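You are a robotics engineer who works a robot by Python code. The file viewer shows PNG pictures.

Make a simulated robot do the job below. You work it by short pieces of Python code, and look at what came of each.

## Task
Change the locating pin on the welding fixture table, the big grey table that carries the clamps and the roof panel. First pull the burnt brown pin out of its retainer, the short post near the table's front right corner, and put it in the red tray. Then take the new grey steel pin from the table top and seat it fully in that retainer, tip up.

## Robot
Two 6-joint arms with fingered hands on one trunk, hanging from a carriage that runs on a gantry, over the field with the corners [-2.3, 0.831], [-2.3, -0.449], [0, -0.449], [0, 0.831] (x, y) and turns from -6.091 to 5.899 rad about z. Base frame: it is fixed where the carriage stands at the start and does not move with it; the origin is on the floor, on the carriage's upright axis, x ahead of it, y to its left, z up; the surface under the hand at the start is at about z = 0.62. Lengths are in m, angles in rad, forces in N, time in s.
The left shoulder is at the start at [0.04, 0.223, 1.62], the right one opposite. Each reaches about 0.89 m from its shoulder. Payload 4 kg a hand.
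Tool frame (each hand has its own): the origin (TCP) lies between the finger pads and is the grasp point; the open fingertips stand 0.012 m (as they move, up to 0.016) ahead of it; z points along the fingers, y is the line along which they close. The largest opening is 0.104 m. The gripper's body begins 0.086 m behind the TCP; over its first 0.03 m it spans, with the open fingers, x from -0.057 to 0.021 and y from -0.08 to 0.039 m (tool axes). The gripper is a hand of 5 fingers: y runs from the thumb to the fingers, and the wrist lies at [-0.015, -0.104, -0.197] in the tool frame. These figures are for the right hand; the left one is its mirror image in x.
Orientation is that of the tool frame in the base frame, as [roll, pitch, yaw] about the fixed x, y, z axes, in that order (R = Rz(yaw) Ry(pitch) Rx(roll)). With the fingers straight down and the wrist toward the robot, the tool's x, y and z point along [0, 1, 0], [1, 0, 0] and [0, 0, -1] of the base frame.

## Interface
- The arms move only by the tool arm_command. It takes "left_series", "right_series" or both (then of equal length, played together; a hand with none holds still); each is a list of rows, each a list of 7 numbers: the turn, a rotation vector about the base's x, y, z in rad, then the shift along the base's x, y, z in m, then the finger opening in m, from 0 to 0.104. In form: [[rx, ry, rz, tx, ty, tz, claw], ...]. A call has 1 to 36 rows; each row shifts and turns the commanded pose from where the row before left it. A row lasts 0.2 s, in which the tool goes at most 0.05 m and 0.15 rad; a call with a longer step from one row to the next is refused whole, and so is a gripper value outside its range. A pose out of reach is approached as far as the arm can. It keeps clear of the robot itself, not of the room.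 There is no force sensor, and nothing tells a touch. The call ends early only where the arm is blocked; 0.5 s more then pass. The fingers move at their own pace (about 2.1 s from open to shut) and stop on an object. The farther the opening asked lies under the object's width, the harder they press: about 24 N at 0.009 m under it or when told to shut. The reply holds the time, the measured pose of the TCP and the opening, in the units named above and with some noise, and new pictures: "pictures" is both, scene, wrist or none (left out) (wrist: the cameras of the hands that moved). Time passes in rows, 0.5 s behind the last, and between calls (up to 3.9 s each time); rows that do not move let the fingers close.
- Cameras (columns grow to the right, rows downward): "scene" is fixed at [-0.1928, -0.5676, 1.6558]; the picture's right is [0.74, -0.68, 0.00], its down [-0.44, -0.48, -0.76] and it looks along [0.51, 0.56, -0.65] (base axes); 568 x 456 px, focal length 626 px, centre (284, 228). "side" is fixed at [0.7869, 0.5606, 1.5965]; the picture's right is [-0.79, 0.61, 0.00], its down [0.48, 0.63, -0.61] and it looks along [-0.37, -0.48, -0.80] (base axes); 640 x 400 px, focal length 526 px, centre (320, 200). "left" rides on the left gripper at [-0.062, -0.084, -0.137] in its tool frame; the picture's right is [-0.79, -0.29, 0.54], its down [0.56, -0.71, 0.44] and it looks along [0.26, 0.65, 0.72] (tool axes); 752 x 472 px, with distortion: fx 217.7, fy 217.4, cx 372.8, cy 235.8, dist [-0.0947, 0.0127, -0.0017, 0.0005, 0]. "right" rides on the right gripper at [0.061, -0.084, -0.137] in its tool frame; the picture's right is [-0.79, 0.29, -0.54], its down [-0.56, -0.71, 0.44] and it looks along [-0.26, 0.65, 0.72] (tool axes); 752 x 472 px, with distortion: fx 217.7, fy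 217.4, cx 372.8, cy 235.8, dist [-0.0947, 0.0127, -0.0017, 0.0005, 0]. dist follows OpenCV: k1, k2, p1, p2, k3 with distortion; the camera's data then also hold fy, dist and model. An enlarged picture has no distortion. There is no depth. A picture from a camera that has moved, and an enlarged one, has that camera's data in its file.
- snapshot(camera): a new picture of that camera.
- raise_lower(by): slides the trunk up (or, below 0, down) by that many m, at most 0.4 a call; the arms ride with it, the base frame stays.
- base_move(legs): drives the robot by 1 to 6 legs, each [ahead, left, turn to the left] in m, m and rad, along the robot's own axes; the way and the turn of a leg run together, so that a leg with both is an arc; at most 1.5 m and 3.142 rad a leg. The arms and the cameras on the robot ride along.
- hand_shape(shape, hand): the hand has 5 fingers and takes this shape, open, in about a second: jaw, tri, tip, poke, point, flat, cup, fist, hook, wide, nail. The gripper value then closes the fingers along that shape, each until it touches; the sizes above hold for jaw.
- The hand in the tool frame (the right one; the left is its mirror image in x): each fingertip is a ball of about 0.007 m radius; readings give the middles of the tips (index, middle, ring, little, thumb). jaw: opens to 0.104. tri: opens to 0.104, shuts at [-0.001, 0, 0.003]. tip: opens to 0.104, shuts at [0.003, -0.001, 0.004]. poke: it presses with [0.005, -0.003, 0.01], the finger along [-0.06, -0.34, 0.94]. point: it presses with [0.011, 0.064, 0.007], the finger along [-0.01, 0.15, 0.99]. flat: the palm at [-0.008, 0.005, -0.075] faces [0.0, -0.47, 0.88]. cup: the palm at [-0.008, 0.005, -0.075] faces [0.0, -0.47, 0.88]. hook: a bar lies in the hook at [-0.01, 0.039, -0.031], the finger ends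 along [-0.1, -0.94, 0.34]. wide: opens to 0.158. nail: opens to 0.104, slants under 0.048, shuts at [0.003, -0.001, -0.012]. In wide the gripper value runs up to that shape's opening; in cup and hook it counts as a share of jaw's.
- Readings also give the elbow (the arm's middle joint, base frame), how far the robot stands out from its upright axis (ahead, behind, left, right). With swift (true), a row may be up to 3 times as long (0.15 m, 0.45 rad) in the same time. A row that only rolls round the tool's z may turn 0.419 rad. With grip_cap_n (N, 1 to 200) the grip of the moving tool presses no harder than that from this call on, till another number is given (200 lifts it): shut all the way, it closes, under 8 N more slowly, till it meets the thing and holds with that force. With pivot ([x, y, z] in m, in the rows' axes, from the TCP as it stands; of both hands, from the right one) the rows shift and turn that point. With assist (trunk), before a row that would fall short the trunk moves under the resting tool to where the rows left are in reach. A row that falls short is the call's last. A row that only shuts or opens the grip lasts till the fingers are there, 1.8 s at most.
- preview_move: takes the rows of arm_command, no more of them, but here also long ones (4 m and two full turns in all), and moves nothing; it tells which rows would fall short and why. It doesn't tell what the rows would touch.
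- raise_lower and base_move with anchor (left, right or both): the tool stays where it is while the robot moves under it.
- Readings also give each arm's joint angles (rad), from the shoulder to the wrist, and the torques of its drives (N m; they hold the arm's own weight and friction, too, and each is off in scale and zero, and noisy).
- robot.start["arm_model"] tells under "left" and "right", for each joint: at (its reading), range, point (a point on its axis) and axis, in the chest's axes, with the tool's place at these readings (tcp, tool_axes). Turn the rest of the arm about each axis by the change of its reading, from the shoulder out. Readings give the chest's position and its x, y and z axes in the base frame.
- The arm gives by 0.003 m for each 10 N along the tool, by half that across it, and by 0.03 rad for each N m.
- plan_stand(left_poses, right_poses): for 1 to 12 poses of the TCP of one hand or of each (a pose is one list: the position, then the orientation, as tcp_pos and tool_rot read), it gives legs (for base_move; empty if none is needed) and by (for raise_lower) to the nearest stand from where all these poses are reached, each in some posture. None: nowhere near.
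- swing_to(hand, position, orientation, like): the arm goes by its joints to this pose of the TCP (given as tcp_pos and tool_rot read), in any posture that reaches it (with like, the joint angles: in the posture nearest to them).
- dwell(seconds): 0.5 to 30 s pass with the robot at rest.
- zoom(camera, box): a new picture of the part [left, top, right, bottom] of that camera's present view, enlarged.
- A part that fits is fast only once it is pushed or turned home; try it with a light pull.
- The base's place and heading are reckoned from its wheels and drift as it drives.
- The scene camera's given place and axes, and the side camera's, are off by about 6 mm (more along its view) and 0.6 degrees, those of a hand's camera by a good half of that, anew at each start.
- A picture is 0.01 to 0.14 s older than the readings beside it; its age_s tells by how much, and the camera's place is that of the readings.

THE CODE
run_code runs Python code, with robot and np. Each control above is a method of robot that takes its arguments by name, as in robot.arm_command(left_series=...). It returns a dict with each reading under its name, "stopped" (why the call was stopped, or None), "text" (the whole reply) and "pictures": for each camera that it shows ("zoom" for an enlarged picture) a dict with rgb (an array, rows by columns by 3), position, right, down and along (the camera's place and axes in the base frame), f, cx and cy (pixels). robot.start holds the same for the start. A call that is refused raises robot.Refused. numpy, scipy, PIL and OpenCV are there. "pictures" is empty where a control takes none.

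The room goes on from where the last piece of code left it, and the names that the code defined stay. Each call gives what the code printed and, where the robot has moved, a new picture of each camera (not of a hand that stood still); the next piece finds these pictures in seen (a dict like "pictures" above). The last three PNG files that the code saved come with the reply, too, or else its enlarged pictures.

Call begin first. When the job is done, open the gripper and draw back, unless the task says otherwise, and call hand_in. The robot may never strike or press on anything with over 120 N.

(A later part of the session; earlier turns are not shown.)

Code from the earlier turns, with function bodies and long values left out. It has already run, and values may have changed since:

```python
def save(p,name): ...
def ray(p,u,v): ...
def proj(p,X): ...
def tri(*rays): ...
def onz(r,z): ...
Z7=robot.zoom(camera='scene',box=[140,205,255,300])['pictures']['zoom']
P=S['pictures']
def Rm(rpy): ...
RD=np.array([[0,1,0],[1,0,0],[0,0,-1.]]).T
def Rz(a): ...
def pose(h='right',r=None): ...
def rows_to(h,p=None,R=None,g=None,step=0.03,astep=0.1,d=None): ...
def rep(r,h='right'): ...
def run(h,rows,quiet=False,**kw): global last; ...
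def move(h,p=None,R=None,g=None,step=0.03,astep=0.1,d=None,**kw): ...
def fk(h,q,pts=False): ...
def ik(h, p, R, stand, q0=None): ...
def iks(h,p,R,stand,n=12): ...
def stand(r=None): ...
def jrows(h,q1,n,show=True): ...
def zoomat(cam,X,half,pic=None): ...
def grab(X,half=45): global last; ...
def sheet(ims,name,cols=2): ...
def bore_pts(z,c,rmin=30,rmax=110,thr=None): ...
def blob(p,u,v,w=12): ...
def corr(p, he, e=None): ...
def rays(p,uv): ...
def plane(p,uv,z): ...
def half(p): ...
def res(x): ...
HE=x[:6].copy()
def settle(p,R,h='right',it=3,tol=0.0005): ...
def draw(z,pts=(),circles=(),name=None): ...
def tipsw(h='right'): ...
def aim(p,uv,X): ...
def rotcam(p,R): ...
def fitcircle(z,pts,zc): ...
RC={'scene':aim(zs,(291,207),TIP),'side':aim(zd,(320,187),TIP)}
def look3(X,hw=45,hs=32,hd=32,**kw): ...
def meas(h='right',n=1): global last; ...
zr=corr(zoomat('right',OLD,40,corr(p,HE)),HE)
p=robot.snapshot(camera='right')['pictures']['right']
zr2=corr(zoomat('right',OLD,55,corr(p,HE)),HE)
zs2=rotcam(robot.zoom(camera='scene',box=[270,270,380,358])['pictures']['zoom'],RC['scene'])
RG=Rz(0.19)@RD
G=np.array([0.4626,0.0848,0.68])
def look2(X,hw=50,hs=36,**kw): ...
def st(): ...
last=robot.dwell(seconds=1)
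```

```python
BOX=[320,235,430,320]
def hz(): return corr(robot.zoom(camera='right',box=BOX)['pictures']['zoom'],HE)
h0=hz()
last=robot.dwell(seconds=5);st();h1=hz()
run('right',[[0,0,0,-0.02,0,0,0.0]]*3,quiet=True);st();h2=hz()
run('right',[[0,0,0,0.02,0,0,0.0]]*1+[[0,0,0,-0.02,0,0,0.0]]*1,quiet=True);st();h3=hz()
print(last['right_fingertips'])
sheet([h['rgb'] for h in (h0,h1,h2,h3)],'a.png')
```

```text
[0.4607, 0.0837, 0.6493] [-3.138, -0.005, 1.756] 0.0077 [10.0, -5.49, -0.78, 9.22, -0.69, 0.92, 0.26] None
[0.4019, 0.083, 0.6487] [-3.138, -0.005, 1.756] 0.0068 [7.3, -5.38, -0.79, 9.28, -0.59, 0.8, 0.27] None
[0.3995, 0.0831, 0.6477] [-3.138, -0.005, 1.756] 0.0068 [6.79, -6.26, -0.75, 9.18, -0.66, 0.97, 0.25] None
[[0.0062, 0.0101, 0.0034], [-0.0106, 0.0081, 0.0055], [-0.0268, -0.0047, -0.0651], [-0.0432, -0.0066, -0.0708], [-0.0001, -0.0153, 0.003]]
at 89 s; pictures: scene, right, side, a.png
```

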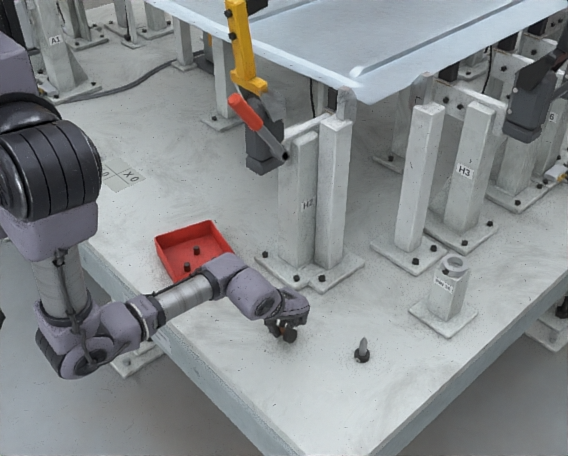

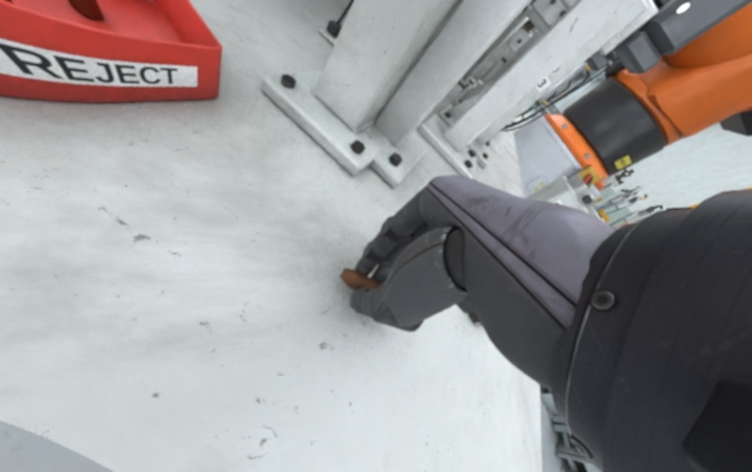

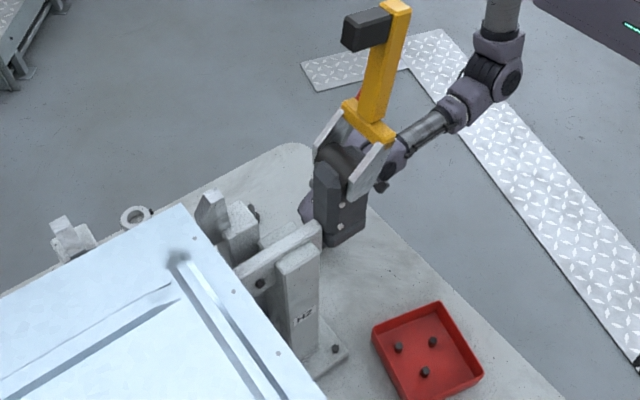

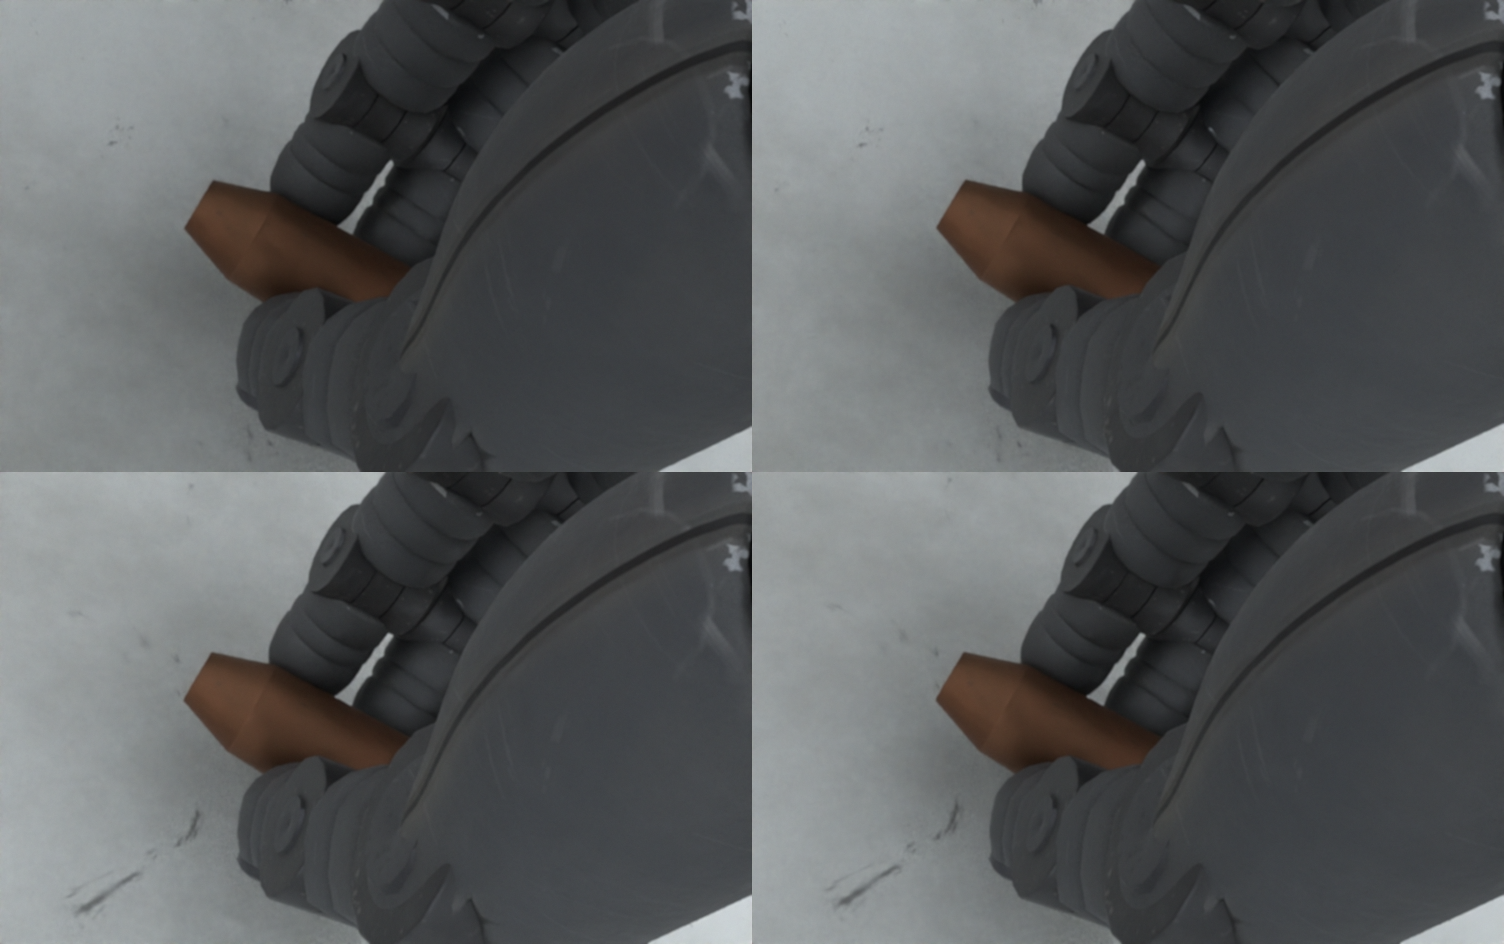

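```python
for p_ in ([0.39,0.083,0.66],[0.39,0.25,0.70],[0.40,0.39,0.70],[0.40,0.39,0.64]):
    q,e,PP=ik('right',p_,RG,(-0.06,0.53,0,1.253),last['right_joint angles']);print(q,e,PP[3],PP[5])
last=robot.base_move(legs=[[-0.03,0.26,0]],anchor='right');rep(last)
move('right',[0.39,0.16,0.67],step=0.012)
move('right',[0.39,0.24,0.715],step=0.012)
last=robot.dwell(seconds=0.5)
pt=corr(robot.snapshot(camera='right')['pictures']['right'],HE)
zt=corr(zoomat('right',[0.40,0.39,0.64],110,pt),HE);save(zt,'a.png');save(hz(),'b.png')
```

```text
[-0.0392  0.4914  0.      1.4245  0.7189 -0.7857 -0.3662] 1.810153216416344e-10 [-0.0016  0.1446  0.9487] [0.2902 0.0486 0.8573]
[-0.0934  0.0922  0.      1.749   0.2145 -1.0197 -0.2035] 2.4033192028987253e-08 [-0.0218  0.2753  0.9091] [0.2902 0.2156 0.8973]
[-0.0562 -0.3252  0.      1.6647 -0.1655 -0.9755 -0.2666] 3.5894375743643256e-10 [-0.0081  0.4169  0.9258] [0.3002 0.3556 0.8973]
[-0.0345 -0.2721  0.      1.4501 -0.1414 -0.7849 -0.2209] 1.1790259040271687e-12 [-0.0012  0.3995  0.9207] [0.3002 0.3556 0.8373]
right pos [0.3988, 0.0824, 0.6482] rot [3.14, 0.002, 1.753] w 0.0068 q [0.012, 0.464, 0.0, 1.346, 0.721, -0.77, -0.414] elbow [0.0153, 0.1571, 0.9457] chest [-0.0603, 0.5309, 1.2524] stopped None
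right pos [0.3917, 0.1599, 0.6688] rot [3.14, 0.002, 1.753] w 0.0068 q [-0.075, 0.326, 0.0, 1.581, 0.468, -0.871, -0.239] elbow [-0.0157, 0.1989, 0.9271] chest [-0.0601, 0.5307, 1.2524] stopped None
right pos [0.3917, 0.2399, 0.7162] rot [3.14, 0.002, 1.753] w 0.0068 q [-0.096, 0.129, 0.0, 1.799, 0.236, -1.063, -0.178] elbow [-0.0193, 0.2631, 0.9077] chest [-0.0602, 0.5308, 1.2524] stopped None
at 100 s; pictures: scene, right, left, side, a.png, b.png
```

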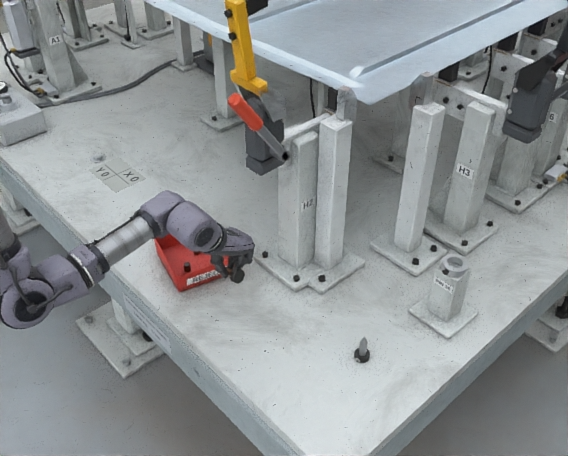

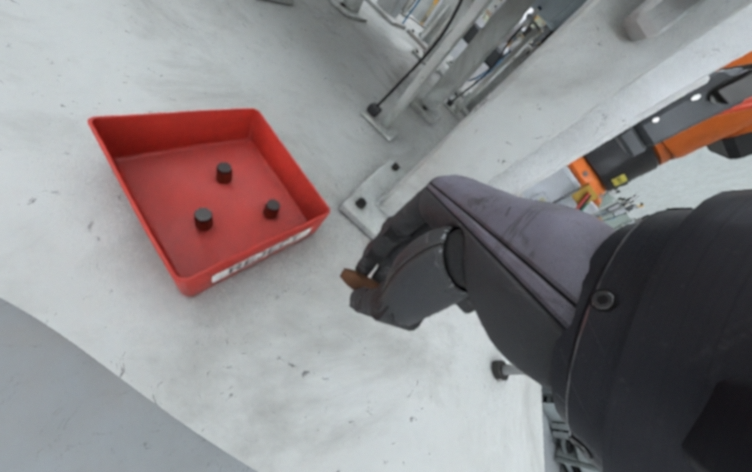

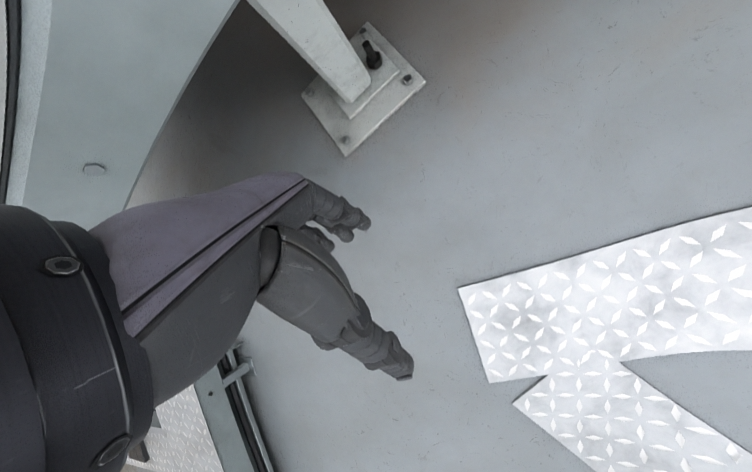

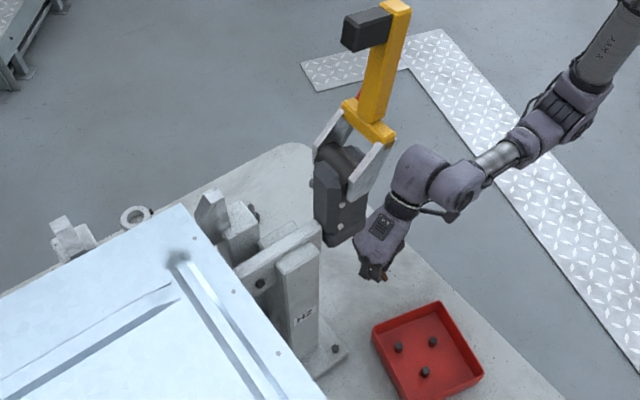

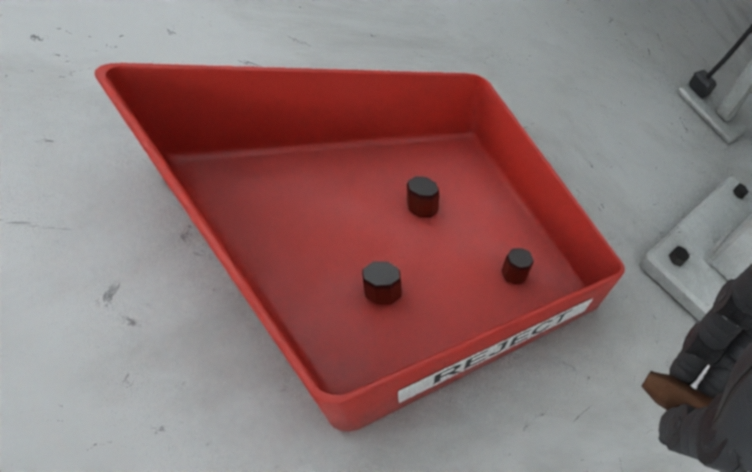

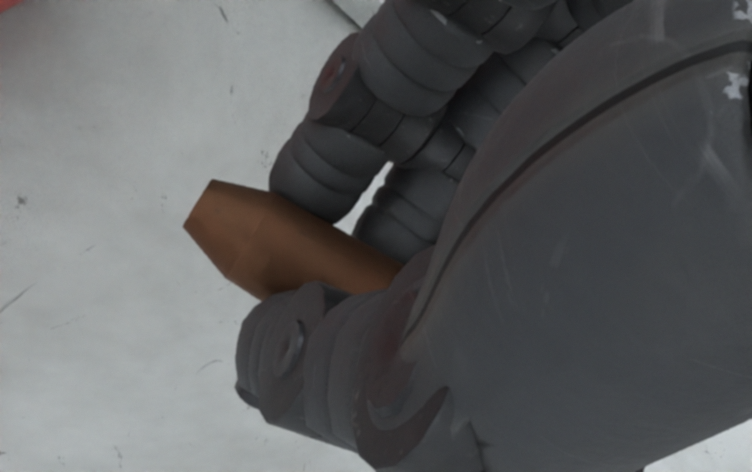

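```python
Z7c=rotcam(Z7,RC['scene'])
for n,a,b in [('FL',(100,72),(79,156)),('BL',(482,77),(345,71)),('BR',(622,268),(468,248)),('FR',(333,400),(188,347)),('cap1',(422,186),(279,202)),('cap2',(381,273),(233,283)),('cap3',(519,258),(367,259))]:
    print(n,tri(ray(zt,*a),ray(Z7c,*b)),onz(ray(zt,*a),0.665 if n[0]!='c' else 0.638))
print('floor corners',onz(ray(zt,165,158),0.623),onz(ray(zt,472,135),0.623), onz(ray(zt,345,432),0.62))
```

```text
FL (array([0.3563, 0.491 , 0.6662]), [0.0003, 0.0003]) [0.3568 0.4927 0.665 ]
BL (array([0.4968, 0.4547, 0.6667]), [0.0003, 0.0003]) [0.4989 0.4566 0.665 ]
BR (array([0.4605, 0.308 , 0.6637]), [0.0007, 0.0007]) [0.4603 0.308  0.665 ]
FR (array([0.32  , 0.3442, 0.6614]), [0.0003, 0.0003]) [0.3199 0.3429 0.665 ]
cap1 (array([0.4274, 0.4227, 0.637 ]), [0.0003, 0.0003]) [0.4265 0.422  0.638 ]
cap2 (array([0.3749, 0.3891, 0.637 ]), [0.0, 0.0]) [0.3746 0.3887 0.638 ]
cap3 (array([0.4336, 0.3574, 0.6381]), [0.0004, 0.0004]) [0.4332 0.3573 0.638 ]
floor corners [0.3581 0.4893 0.623 ] [0.4925 0.4524 0.623 ] [0.3178 0.342  0.62  ]
at 100 s; pictures: none, as the robot has not moved
```

```python
TC=np.array([0.4085,0.3995]);ta=-0.25;U=np.array([np.cos(ta),np.sin(ta)]);V=np.array([-np.sin(ta),np.cos(ta)])
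caps=np.array([[0.427,0.4224],[0.3748,0.389],[0.4335,0.3574]])
sph=[]
for s_ in np.linspace(-0.019,0.019,6): sph.append([s_,-0.003,0.002,0.0075])
for s_ in (-0.03,-0.023):
    for a in np.linspace(0,2*np.pi,12,endpoint=False): sph.append([s_,-0.003+0.012*np.cos(a),0.012*np.sin(a),0.004])
for o in (0,0.007):
  for t in np.linspace(0,1,5):
    for xx in (0.007,-0.01): sph.append([xx,0.008+o+0.03*t,0.004-0.034*t,0.0085])
    sph.append([0,-0.015-o-0.013*t,0.003-0.034*t,0.009+0.002*t])
sph=np.array(sph)
def clear(c,yaw,z=0.641):
    W=sph[:,:3]@(Rz(yaw)@RD).T+[c[0],c[1],z];r=sph[:,3]
    d=W[:,:2]-TC;up=np.maximum(W[:,2]-0.665,0)
    dw=np.minimum(0.069-np.abs(d@U),0.073-np.abs(d@V));m=(np.where(dw>0,np.hypot(dw,up),dw)-r).min()
    for k in caps:
        m=min(m,(np.hypot(np.maximum(np.linalg.norm(W[:,:2]-k,axis=1)-0.0065,0),np.maximum(W[:,2]-0.638,0))-r).min())
    return m
out=[]
for yaw in np.arange(-0.9,1.0,0.1):
    b=max((clear(TC+u*U+v*V,yaw),u,v) for u in np.arange(-0.04,0.041,0.003) for v in np.arange(-0.05,0.051,0.003))
    print(round(yaw,2),np.round(b,4),TC+b[1]*U+b[2]*V)
```

```text
-0.9 [ 0.0052 -0.025   0.025 ] [0.3905 0.4299]
-0.8 [ 0.0038 -0.025   0.04  ] [0.3942 0.4444]
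-0.7 [ 0.0041 -0.022   0.043 ] [0.3978 0.4466]
-0.6 [ 0.0037 -0.022   0.04  ] [0.3971 0.4437]
-0.5 [ 0.0037  0.002  -0.008 ] [0.4085 0.3913]
-0.4 [ 0.0032  0.005  -0.008 ] [0.4114 0.3905]
-0.3 [ 0.0035 -0.001  -0.002 ] [0.407  0.3978]
-0.2 [ 0.0033 -0.001  -0.035 ] [0.3989 0.3658]
-0.1 [ 0.0028  0.008  -0.005 ] [0.415  0.3927]
-0.0 [ 0.0034 -0.022   0.043 ] [0.3978 0.4466]
0.1 [ 0.0029 -0.022   0.04  ] [0.3971 0.4437]
0.2 [ 0.0033 -0.025   0.037 ] [0.3934 0.4415]
0.3 [ 0.0039 -0.001  -0.026 ] [0.4011 0.3746]
0.4 [ 0.0039 -0.028   0.028 ] [0.3883 0.4336]
0.5 [ 0.0051 -0.028   0.025 ] [0.3876 0.4307]
0.6 [ 0.0054 -0.028   0.022 ] [0.3868 0.4277]
0.7 [ 0.0061 -0.028   0.019 ] [0.3861 0.4248]
0.8 [ 0.0045 -0.028   0.019 ] [0.3861 0.4248]
0.9 [ 0.004 -0.037  0.016] [0.3766 0.4242]
at 100 s; pictures: none, as the robot has not moved
```

```python
last=robot.base_move(legs=[[-0.02,0.09,0]],anchor='right');rep(last)
RT=Rz(-0.3)@RD
print(ik('right',[0.407,0.398,0.715],RT,stand(),last['right_joint angles'])[:2],ik('right',[0.407,0.398,0.64],RT,stand(),last['right_joint angles'])[:2])
move('right',[0.395,0.36,0.712],step=0.012)
move('right',[0.407,0.398,0.70],RT,step=0.01,astep=0.05)
move('right',[0.407,0.398,0.665],RT,step=0.008)
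def look4(X,hw=80,hs=45,hd=50):
    p=robot.snapshot(camera='right')['pictures']['right']
    zr=corr(zoomat('right',X,hw,corr(p,HE)),HE)
    zs=rotcam(zoomat('scene',X,hs,rotcam(P['scene'],RC['scene'])),RC['scene'])
    zd=rotcam(zoomat('side',X,hd,rotcam(P['side'],RC['side'])),RC['side'])
    save(zr,'a.png');save(zs,'b.png');save(zd,'c.png')
    return zr,zs,zd
zz=look4([0.407,0.398,0.64])
```

```text
right pos [0.3917, 0.2404, 0.716] rot [3.14, 0.0, 1.753] w 0.0059 q [-0.04, 0.386, 0.0, 1.67, 0.492, -0.983, -0.18] elbow [-0.0191, 0.2701, 0.9338] chest [-0.0776, 0.6221, 1.251] stopped None
(array([ 0.0053, -0.2166,  0.    ,  1.6118, -0.4217, -1.0003,  0.3444]), np.float64(2.7751109191155966e-09)) (array([ 0.0263, -0.1715,  0.    ,  1.3321, -0.4678, -0.7658,  0.4879]), np.float64(1.0186781739012328e-08))
right pos [0.393, 0.3604, 0.7136] rot [3.14, 0.002, 1.753] w 0.0059 q [-0.026, 0.03, 0.0, 1.728, 0.152, -1.065, -0.206] elbow [-0.0176, 0.3868, 0.9096] chest [-0.0775, 0.6222, 1.251] stopped None
right pos [0.4085, 0.397, 0.6997] rot [-3.141, -0.003, 1.283] w 0.0065 q [0.01, -0.201, 0.0, 1.553, -0.408, -0.949, 0.358] elbow [-0.0058, 0.4671, 0.9159] chest [-0.0775, 0.6218, 1.251] stopped None
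right pos [0.4069, 0.3998, 0.6648] rot [3.136, -0.001, 1.268] w 0.0065 q [0.012, -0.188, 0.0, 1.426, -0.456, -0.833, 0.447] elbow [-0.0059, 0.4654, 0.9153] chest [-0.0775, 0.6218, 1.251] stopped None
at 109 s; pictures: scene, right, left, side, a.png, b.png, c.png
```

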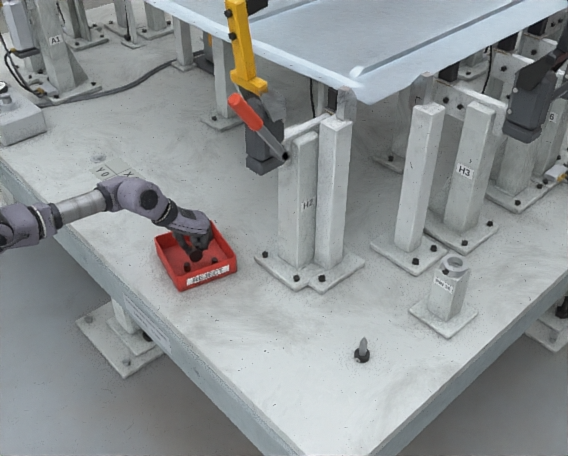

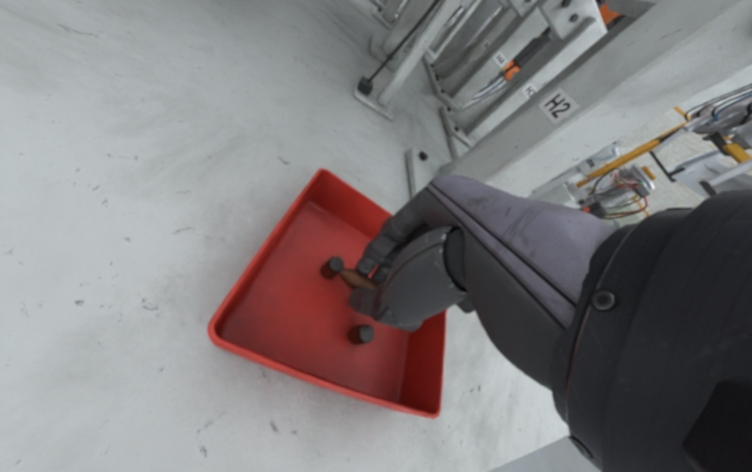

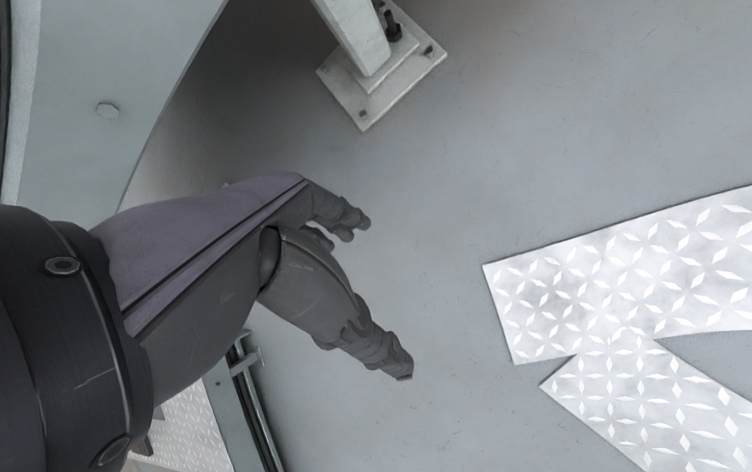

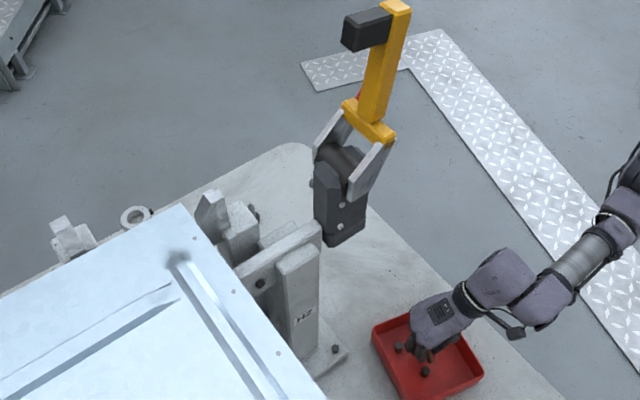

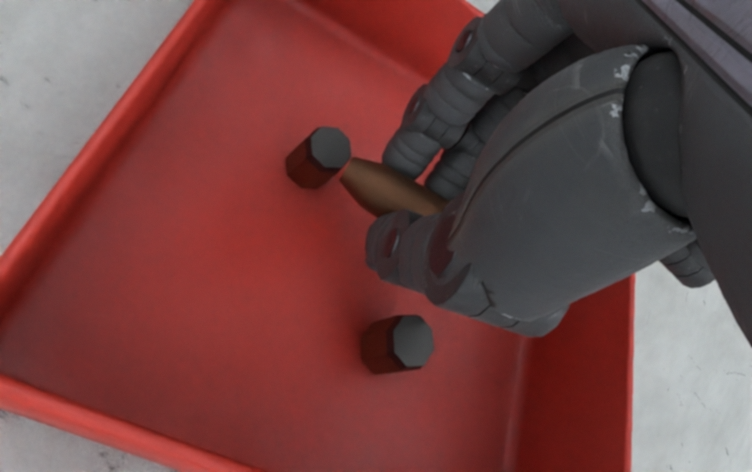

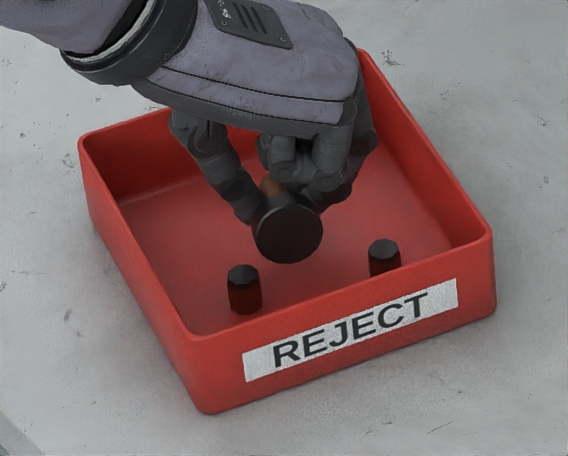

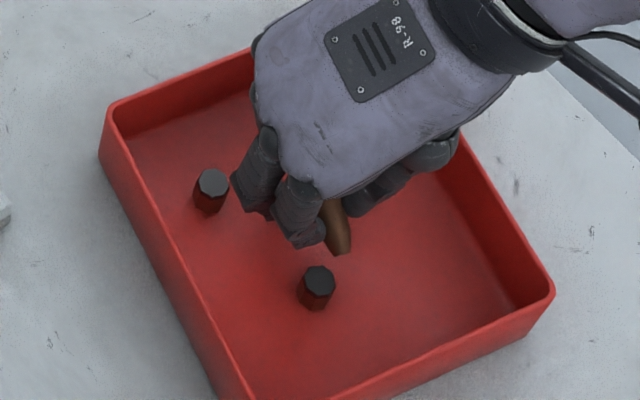

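```python
print(onz(ray(zz[0],329,146),0.6375),onz(ray(zz[0],412,341),0.6375))
run('right',[[0,0,0,0,-0.0005,-0.004,0.0]]*5,quiet=True);st()
for i in range(3):
    run('right',[[0,0,0,0,0,-0.0022,0.0]],quiet=True);st()
run('right',[[0,0,0,0,0,0,0.024]]*2,quiet=True);st();print(last['right_fingertips'])
zz=look4([0.407,0.398,0.64])
```

```text
[0.4278 0.4187 0.6375] [0.3745 0.3846 0.6375]
[0.4053, 0.3953, 0.6452] [3.136, 0.0, 1.268] 0.0065 [9.82, -5.31, -0.66, 9.01, -0.96, 0.93, 0.28] None
[0.4045, 0.3963, 0.6425] [3.136, 0.0, 1.268] 0.0065 [9.83, -5.26, -0.73, 9.04, -1.11, 0.94, 0.29] None
[0.4069, 0.3962, 0.6395] [3.136, -0.001, 1.268] 0.0065 [9.85, -5.99, -0.71, 8.98, -1.11, 0.91, 0.3] None
[0.4066, 0.3961, 0.6396] [3.136, -0.002, 1.267] 0.0066 [9.29, -5.23, -0.8, 8.55, -1.04, 0.71, 0.27] None
[0.4064, 0.3954, 0.6388] [3.137, 0.001, 1.266] 0.0237 [8.95, -5.71, -0.82, 8.45, -0.93, 0.71, 0.26] None
[[0.0073, 0.0197, 0.0043], [-0.0097, 0.019, 0.0046], [-0.0256, -0.0078, -0.0568], [-0.042, -0.01, -0.0626], [0.0009, -0.0199, 0.0036]]
at 114 s; pictures: scene, right, side, a.png, b.png, c.png
```

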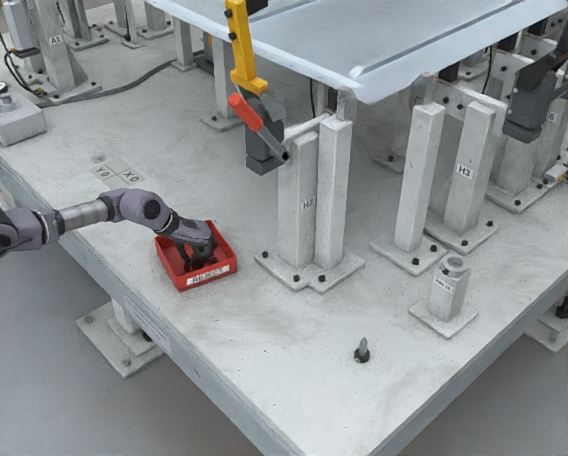

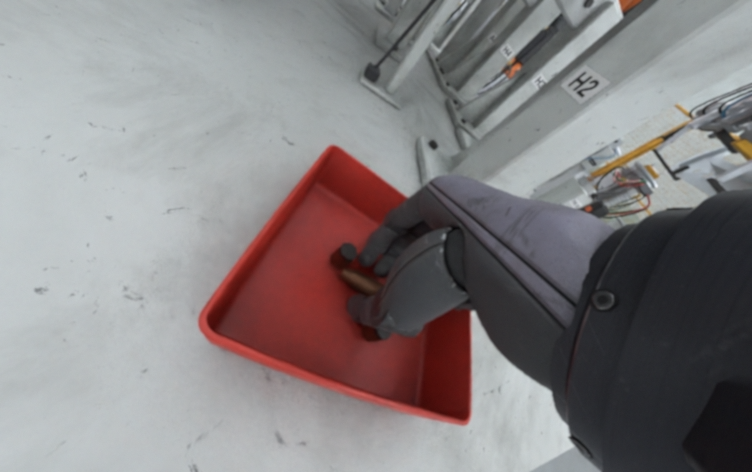

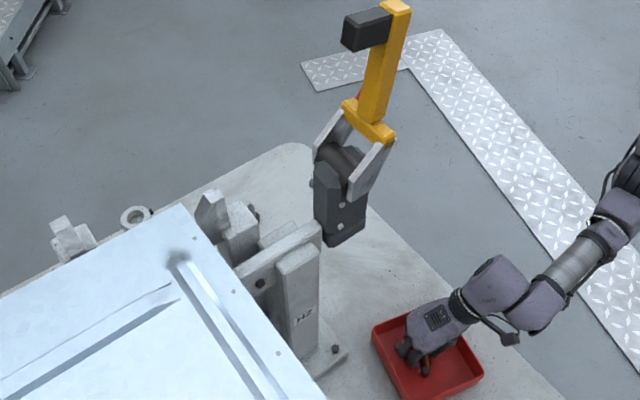

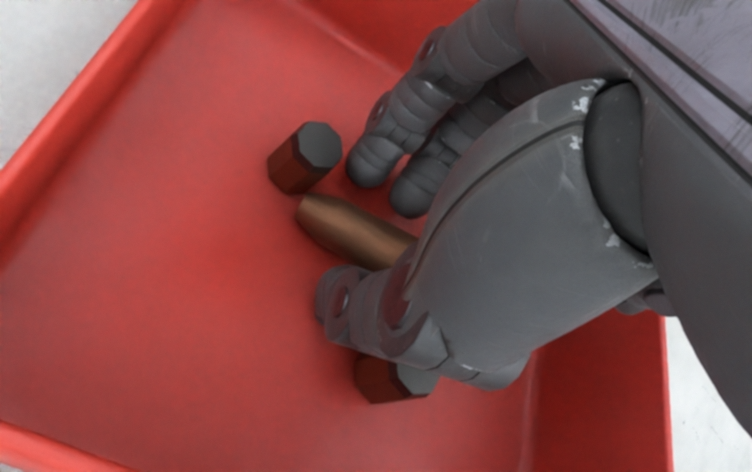

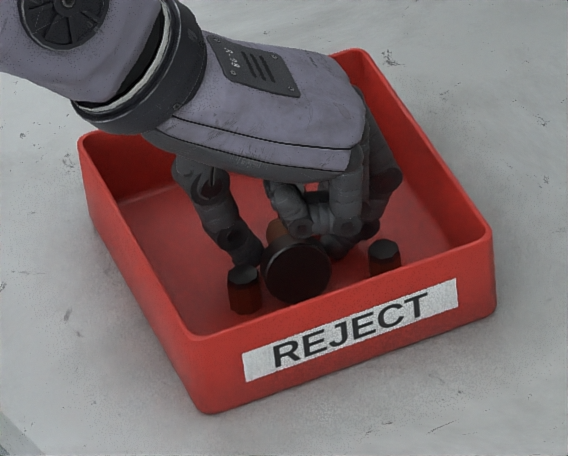

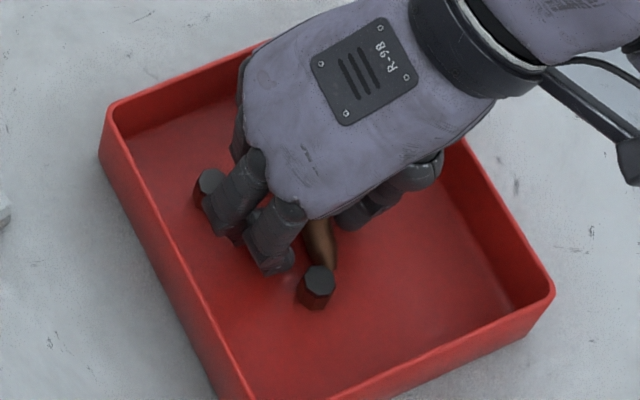

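```python
run('right',[[0,0,0,0,0,0.005,0.024]]*4+[[0,0,0,0,0,0.015,0.024]]*4,quiet=True);st()
move('right',[0.385,0.39,0.715],RD,step=0.015,astep=0.06)
save(robot.zoom(camera='scene',box=[140,205,255,300])['pictures']['zoom'],'a.png')
last=robot.base_move(legs=[[0,-0.45,0]]);rep(last)
```

```text
[0.4076, 0.3975, 0.6972] [3.134, -0.002, 1.267] 0.0236 [9.04, -6.12, -0.7, 8.27, -0.88, 0.69, 0.23] None
right pos [0.3824, 0.3896, 0.717] rot [-3.14, 0.005, 1.572] w 0.0236 q [-0.059, -0.124, 0.0, 1.745, -0.112, -1.042, -0.031] elbow [-0.0294, 0.4426, 0.9091] chest [-0.0775, 0.6219, 1.251] stopped None
right pos [0.383, -0.062, 0.7166] rot [-3.138, 0.005, 1.574] w 0.0236 q [-0.059, -0.124, 0.0, 1.745, -0.11, -1.042, -0.03] elbow [-0.0313, -0.0096, 0.9092] chest [-0.0808, 0.1708, 1.2516] stopped None
at 120 s; pictures: scene, right, left, side, a.png
```

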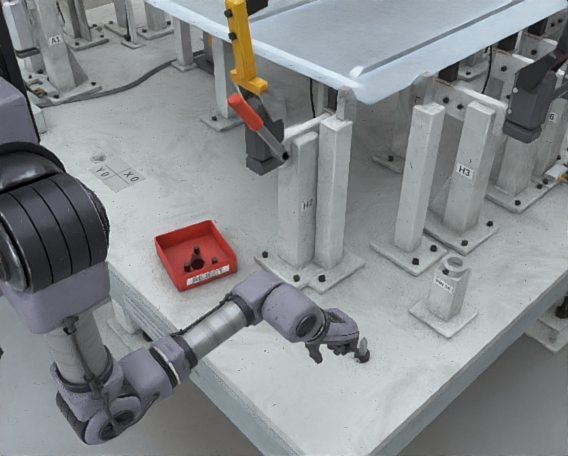

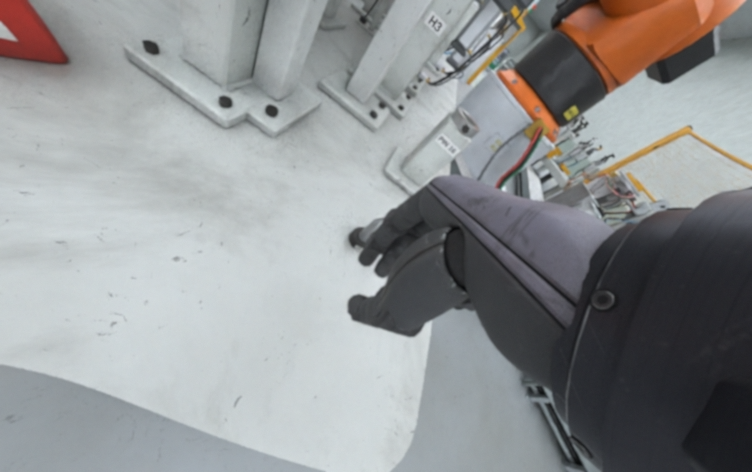

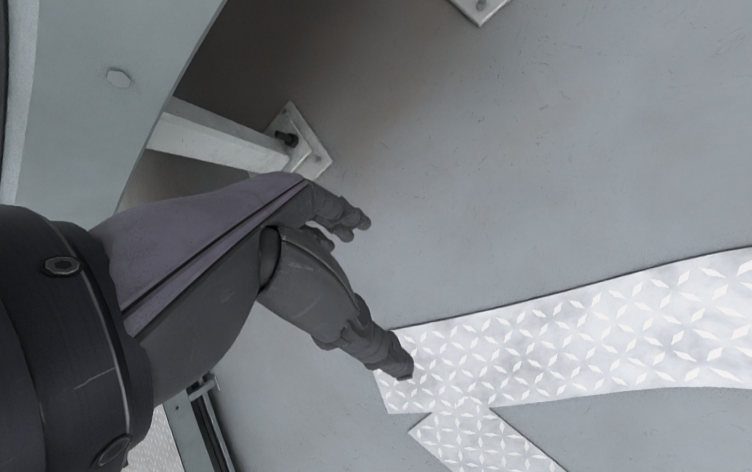

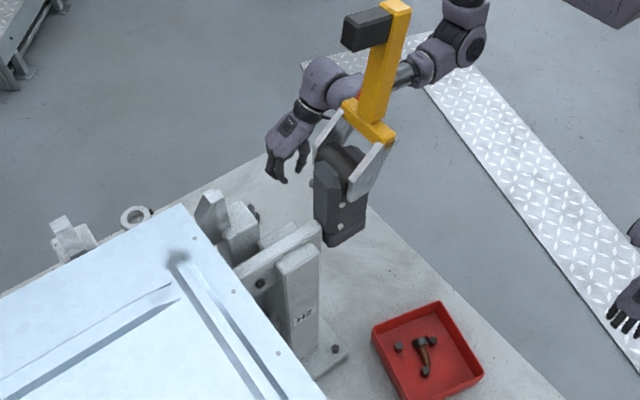

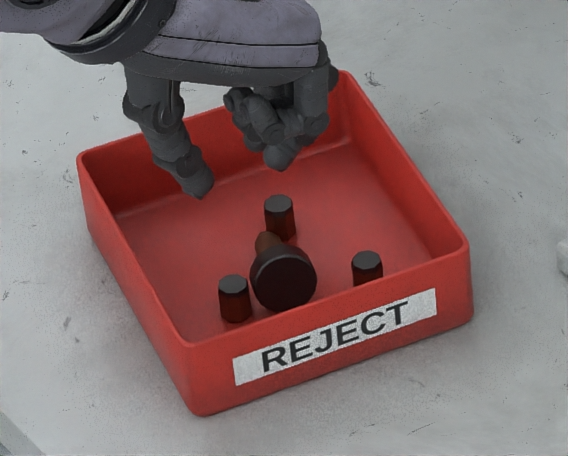

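```python
move('right',[0.46,-0.10,0.74],RD,g=0.045,step=0.02)
last=robot.base_move(legs=[[0.07,0.0,0]],anchor='right');rep(last)
NEW=np.array([0.484,-0.066,0.645])
nv=[]
for p_,a in [([0.47,-0.15,0.72],0),([0.55,-0.10,0.72],0.3),([0.484,-0.066,0.72],0)]:
    move('right',p_,Rz(a)@RD,step=0.02)
    v=grab(NEW,45);nv.append(v)
zs=rotcam(zoomat('scene',NEW,30,rotcam(P['scene'],RC['scene'])),RC['scene']);save(zs,'b.png')
sheet([v['z']['rgb'] for v in nv],'a.png')
```

```text
right pos [0.4596, -0.0987, 0.7411] rot [-3.141, -0.001, 1.575] w 0.042 q [0.164, 0.0, 0.0, 1.571, 0.005, -1.087, -0.005] elbow [0.0453, -0.0489, 0.9173] chest [-0.0783, 0.1717, 1.2521] stopped None
right pos [0.4592, -0.0982, 0.7407] rot [3.14, -0.001, 1.575] w 0.042 q [-0.04, -0.002, 0.0, 1.808, 0.003, -1.121, -0.005] elbow [0.0455, -0.0533, 0.9055] chest [-0.0101, 0.1717, 1.2519] stopped None
right pos [0.4714, -0.1496, 0.7191] rot [-3.141, -0.003, 1.575] w 0.042 q [-0.014, 0.154, 0.0, 1.698, 0.148, -1.037, 0.017] elbow [0.0565, -0.1044, 0.9111] chest [-0.0102, 0.1716, 1.2519] stopped None
right pos [0.5482, -0.1005, 0.7194] rot [-3.14, -0.003, 1.87] w 0.042 q [0.248, 0.077, 0.0, 1.435, 0.286, -1.073, -0.353] elbow [0.1432, -0.0824, 0.9276] chest [-0.0102, 0.1717, 1.2519] stopped None
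right pos [0.484, -0.0667, 0.7223] rot [-3.139, 0.002, 1.564] w 0.042 q [0.03, -0.098, 0.0, 1.667, -0.096, -1.051, -0.007] elbow [0.0696, -0.0181, 0.9114] chest [-0.0103, 0.1717, 1.2519] stopped None
at 129 s; pictures: scene, right, left, side, b.png, a.png
```

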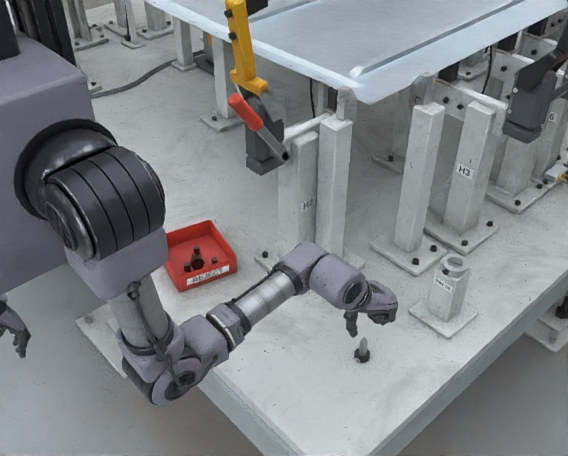

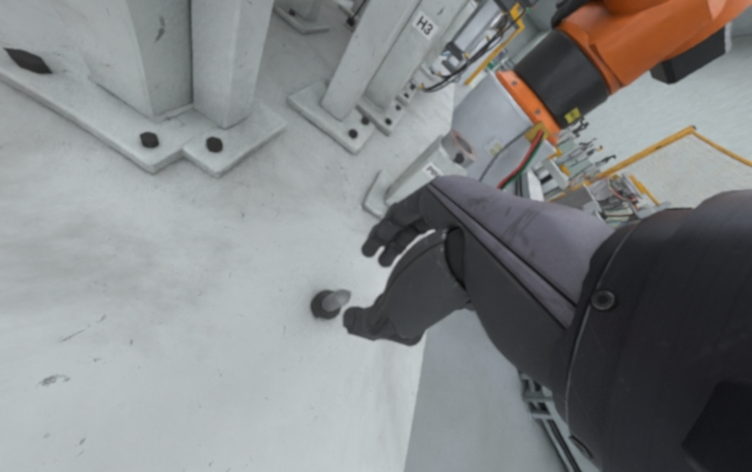

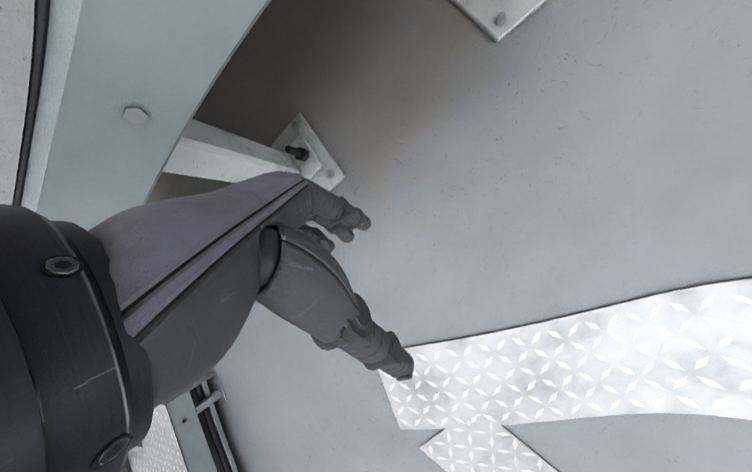

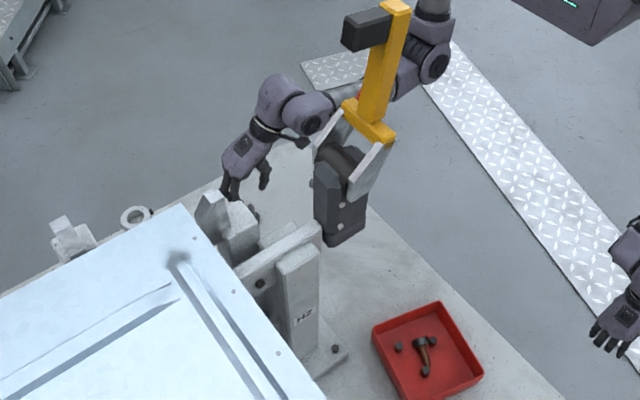

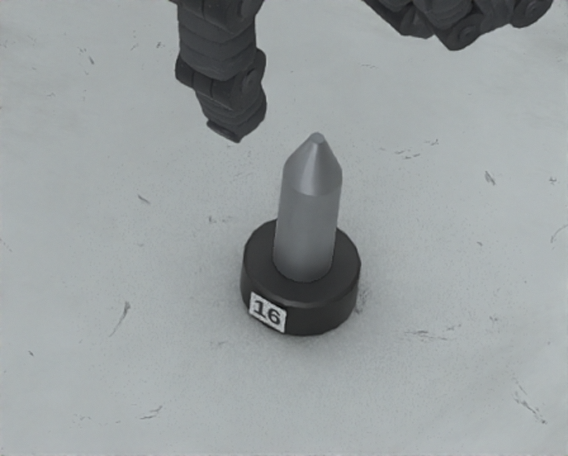

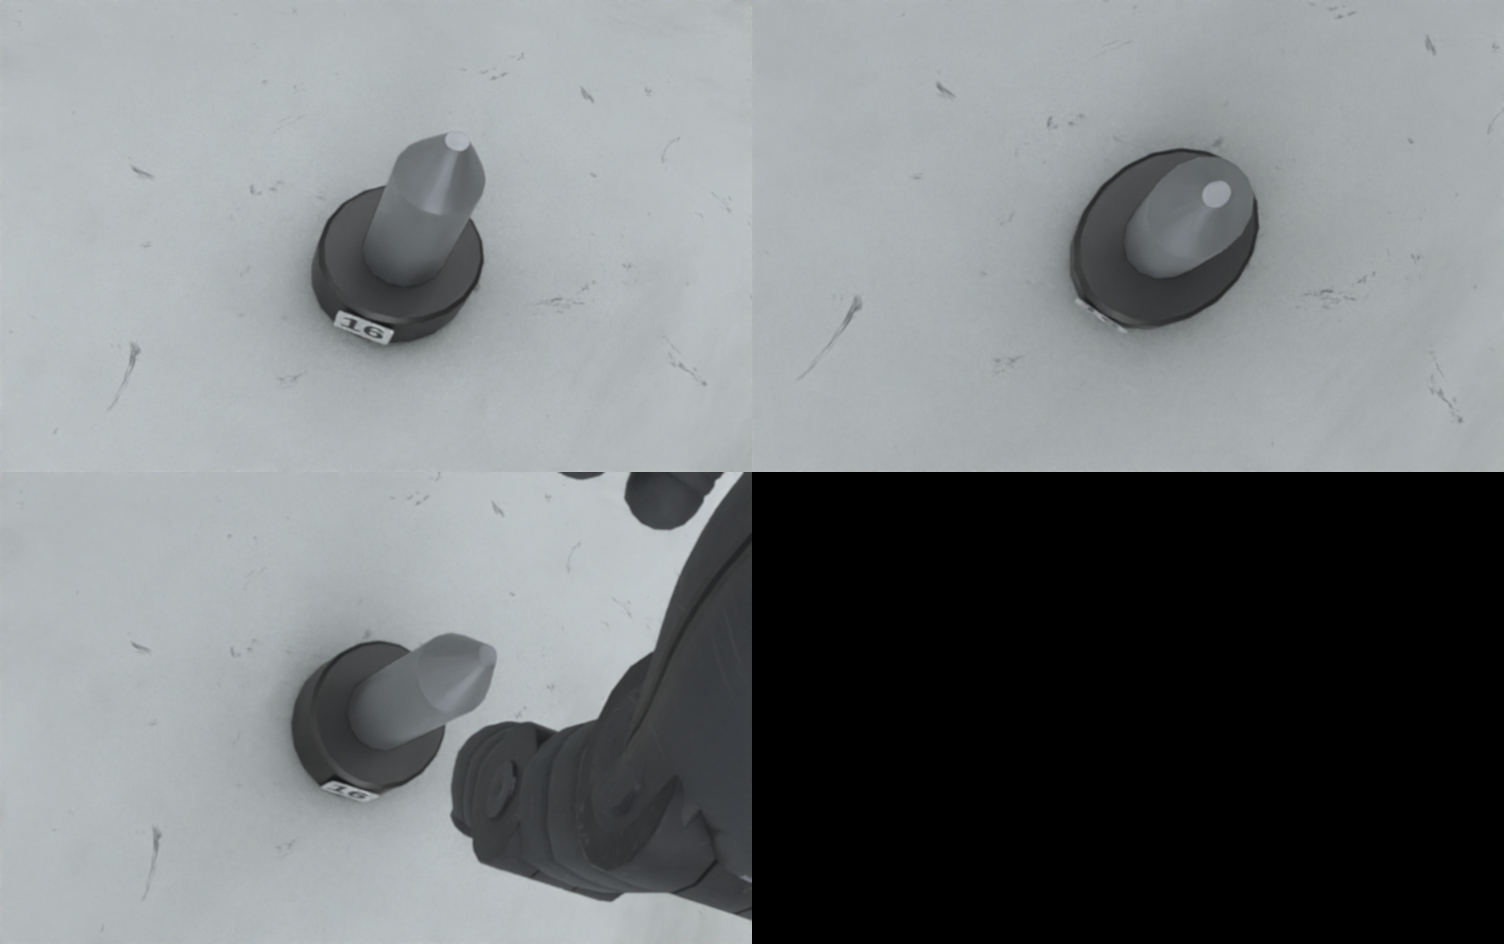

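```python
zc=[corr(v['z'],HE) for v in nv]
T,e=tri(ray(zc[0],457.5,141.5),ray(zc[1],465,194.5),ray(zc[2],487.5,183.5));print('tip',T,e)
print('base top',tri(ray(zc[0],402,252),ray(zc[1],415,236),ray(zc[2],380,240)))
print('scratch',tri(ray(zc[0],142,172),ray(zc[1],193,90),ray(zc[2],141,175)),tri(ray(zc[0],587,94),ray(zc[1],678,45),ray(zc[2],497,37)))
for z_,uv in zip(zc,[(457.5,141.5),(465,194.5),(487.5,183.5)]): print(onz(ray(z_,*uv),T[2]))
ims=[draw(z_,pts=[T],circles=[([T[0],T[1],0.6345],0.016),([T[0],T[1],0.6205],0.016),([T[0],T[1],0.6345],0.008),([T[0],T[1],T[2]-0.014],0.008)]) for z_ in zc]
sheet(ims,'a.png')
```

```text
tip [ 0.4882 -0.0682  0.684 ] [0.0004, 0.0003, 0.0006]
base top (array([ 0.4871, -0.0679,  0.6349]), [0.0003, 0.0004, 0.0003])
scratch (array([ 0.4799, -0.0184,  0.622 ]), [0.0003, 0.0003, 0.0005]) (array([ 0.5556, -0.0778,  0.6208]), [0.0005, 0.0004, 0.0008])
[ 0.4886 -0.068   0.684 ]
[ 0.4884 -0.0684  0.684 ]
[ 0.4875 -0.0682  0.684 ]
at 129 s; pictures: a.png
```

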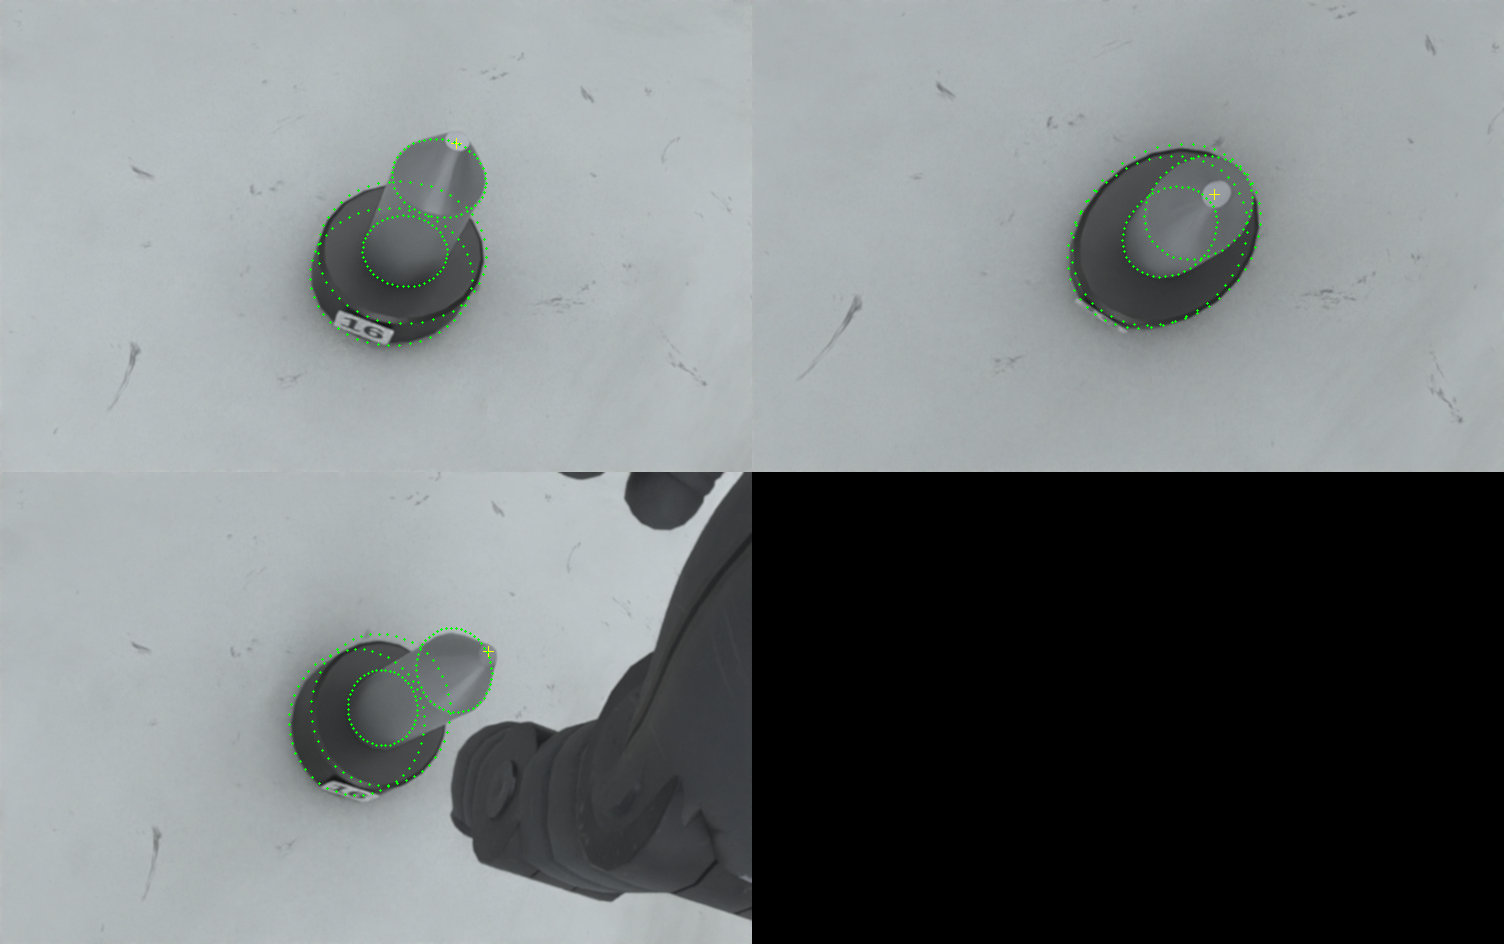

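```python
NEW=np.array([0.4877,-0.068,0.6345])
G=np.array([0.486,-0.067,0.69])
move('right',G,RD,step=0.012)
move('right',[G[0],G[1],0.6535],RD,step=0.008)
run('right',[[0,0,0,0,0,0,0.024]]);print(last['right_fingertips'])
zz=look2(NEW+[0,0,0.02],hw=42,hs=28,circles=[(NEW,0.0155)],pts=[NEW+[0,0,0.0495]])
```

```text
right pos [0.4861, -0.0677, 0.6885] rot [3.141, -0.002, 1.567] w 0.042 q [0.035, -0.084, 0.0, 1.552, -0.084, -0.942, 0.003] elbow [0.0756, -0.0239, 0.9111] chest [-0.0103, 0.1717, 1.2519] stopped None
right pos [0.4862, -0.0664, 0.6533] rot [3.141, -0.002, 1.577] w 0.042 q [0.049, -0.075, 0.0, 1.422, -0.079, -0.827, 0.005] elbow [0.0776, -0.026, 0.9131] chest [-0.0103, 0.1717, 1.2519] stopped None
right pos [0.4864, -0.0662, 0.6537] rot [3.141, -0.002, 1.577] w 0.0251 q [0.049, -0.077, 0.0, 1.424, -0.079, -0.827, 0.005] elbow [0.0781, -0.0268, 0.9143] chest [-0.0103, 0.1717, 1.2519] stopped None
[[0.0074, 0.016, 0.0025], [-0.0094, 0.0179, 0.0031], [-0.0259, -0.0074, -0.0573], [-0.0416, -0.0107, -0.0626], [0.0002, -0.0166, 0.0023]]
at 132 s; pictures: scene, right, side, a.png, b.png
```

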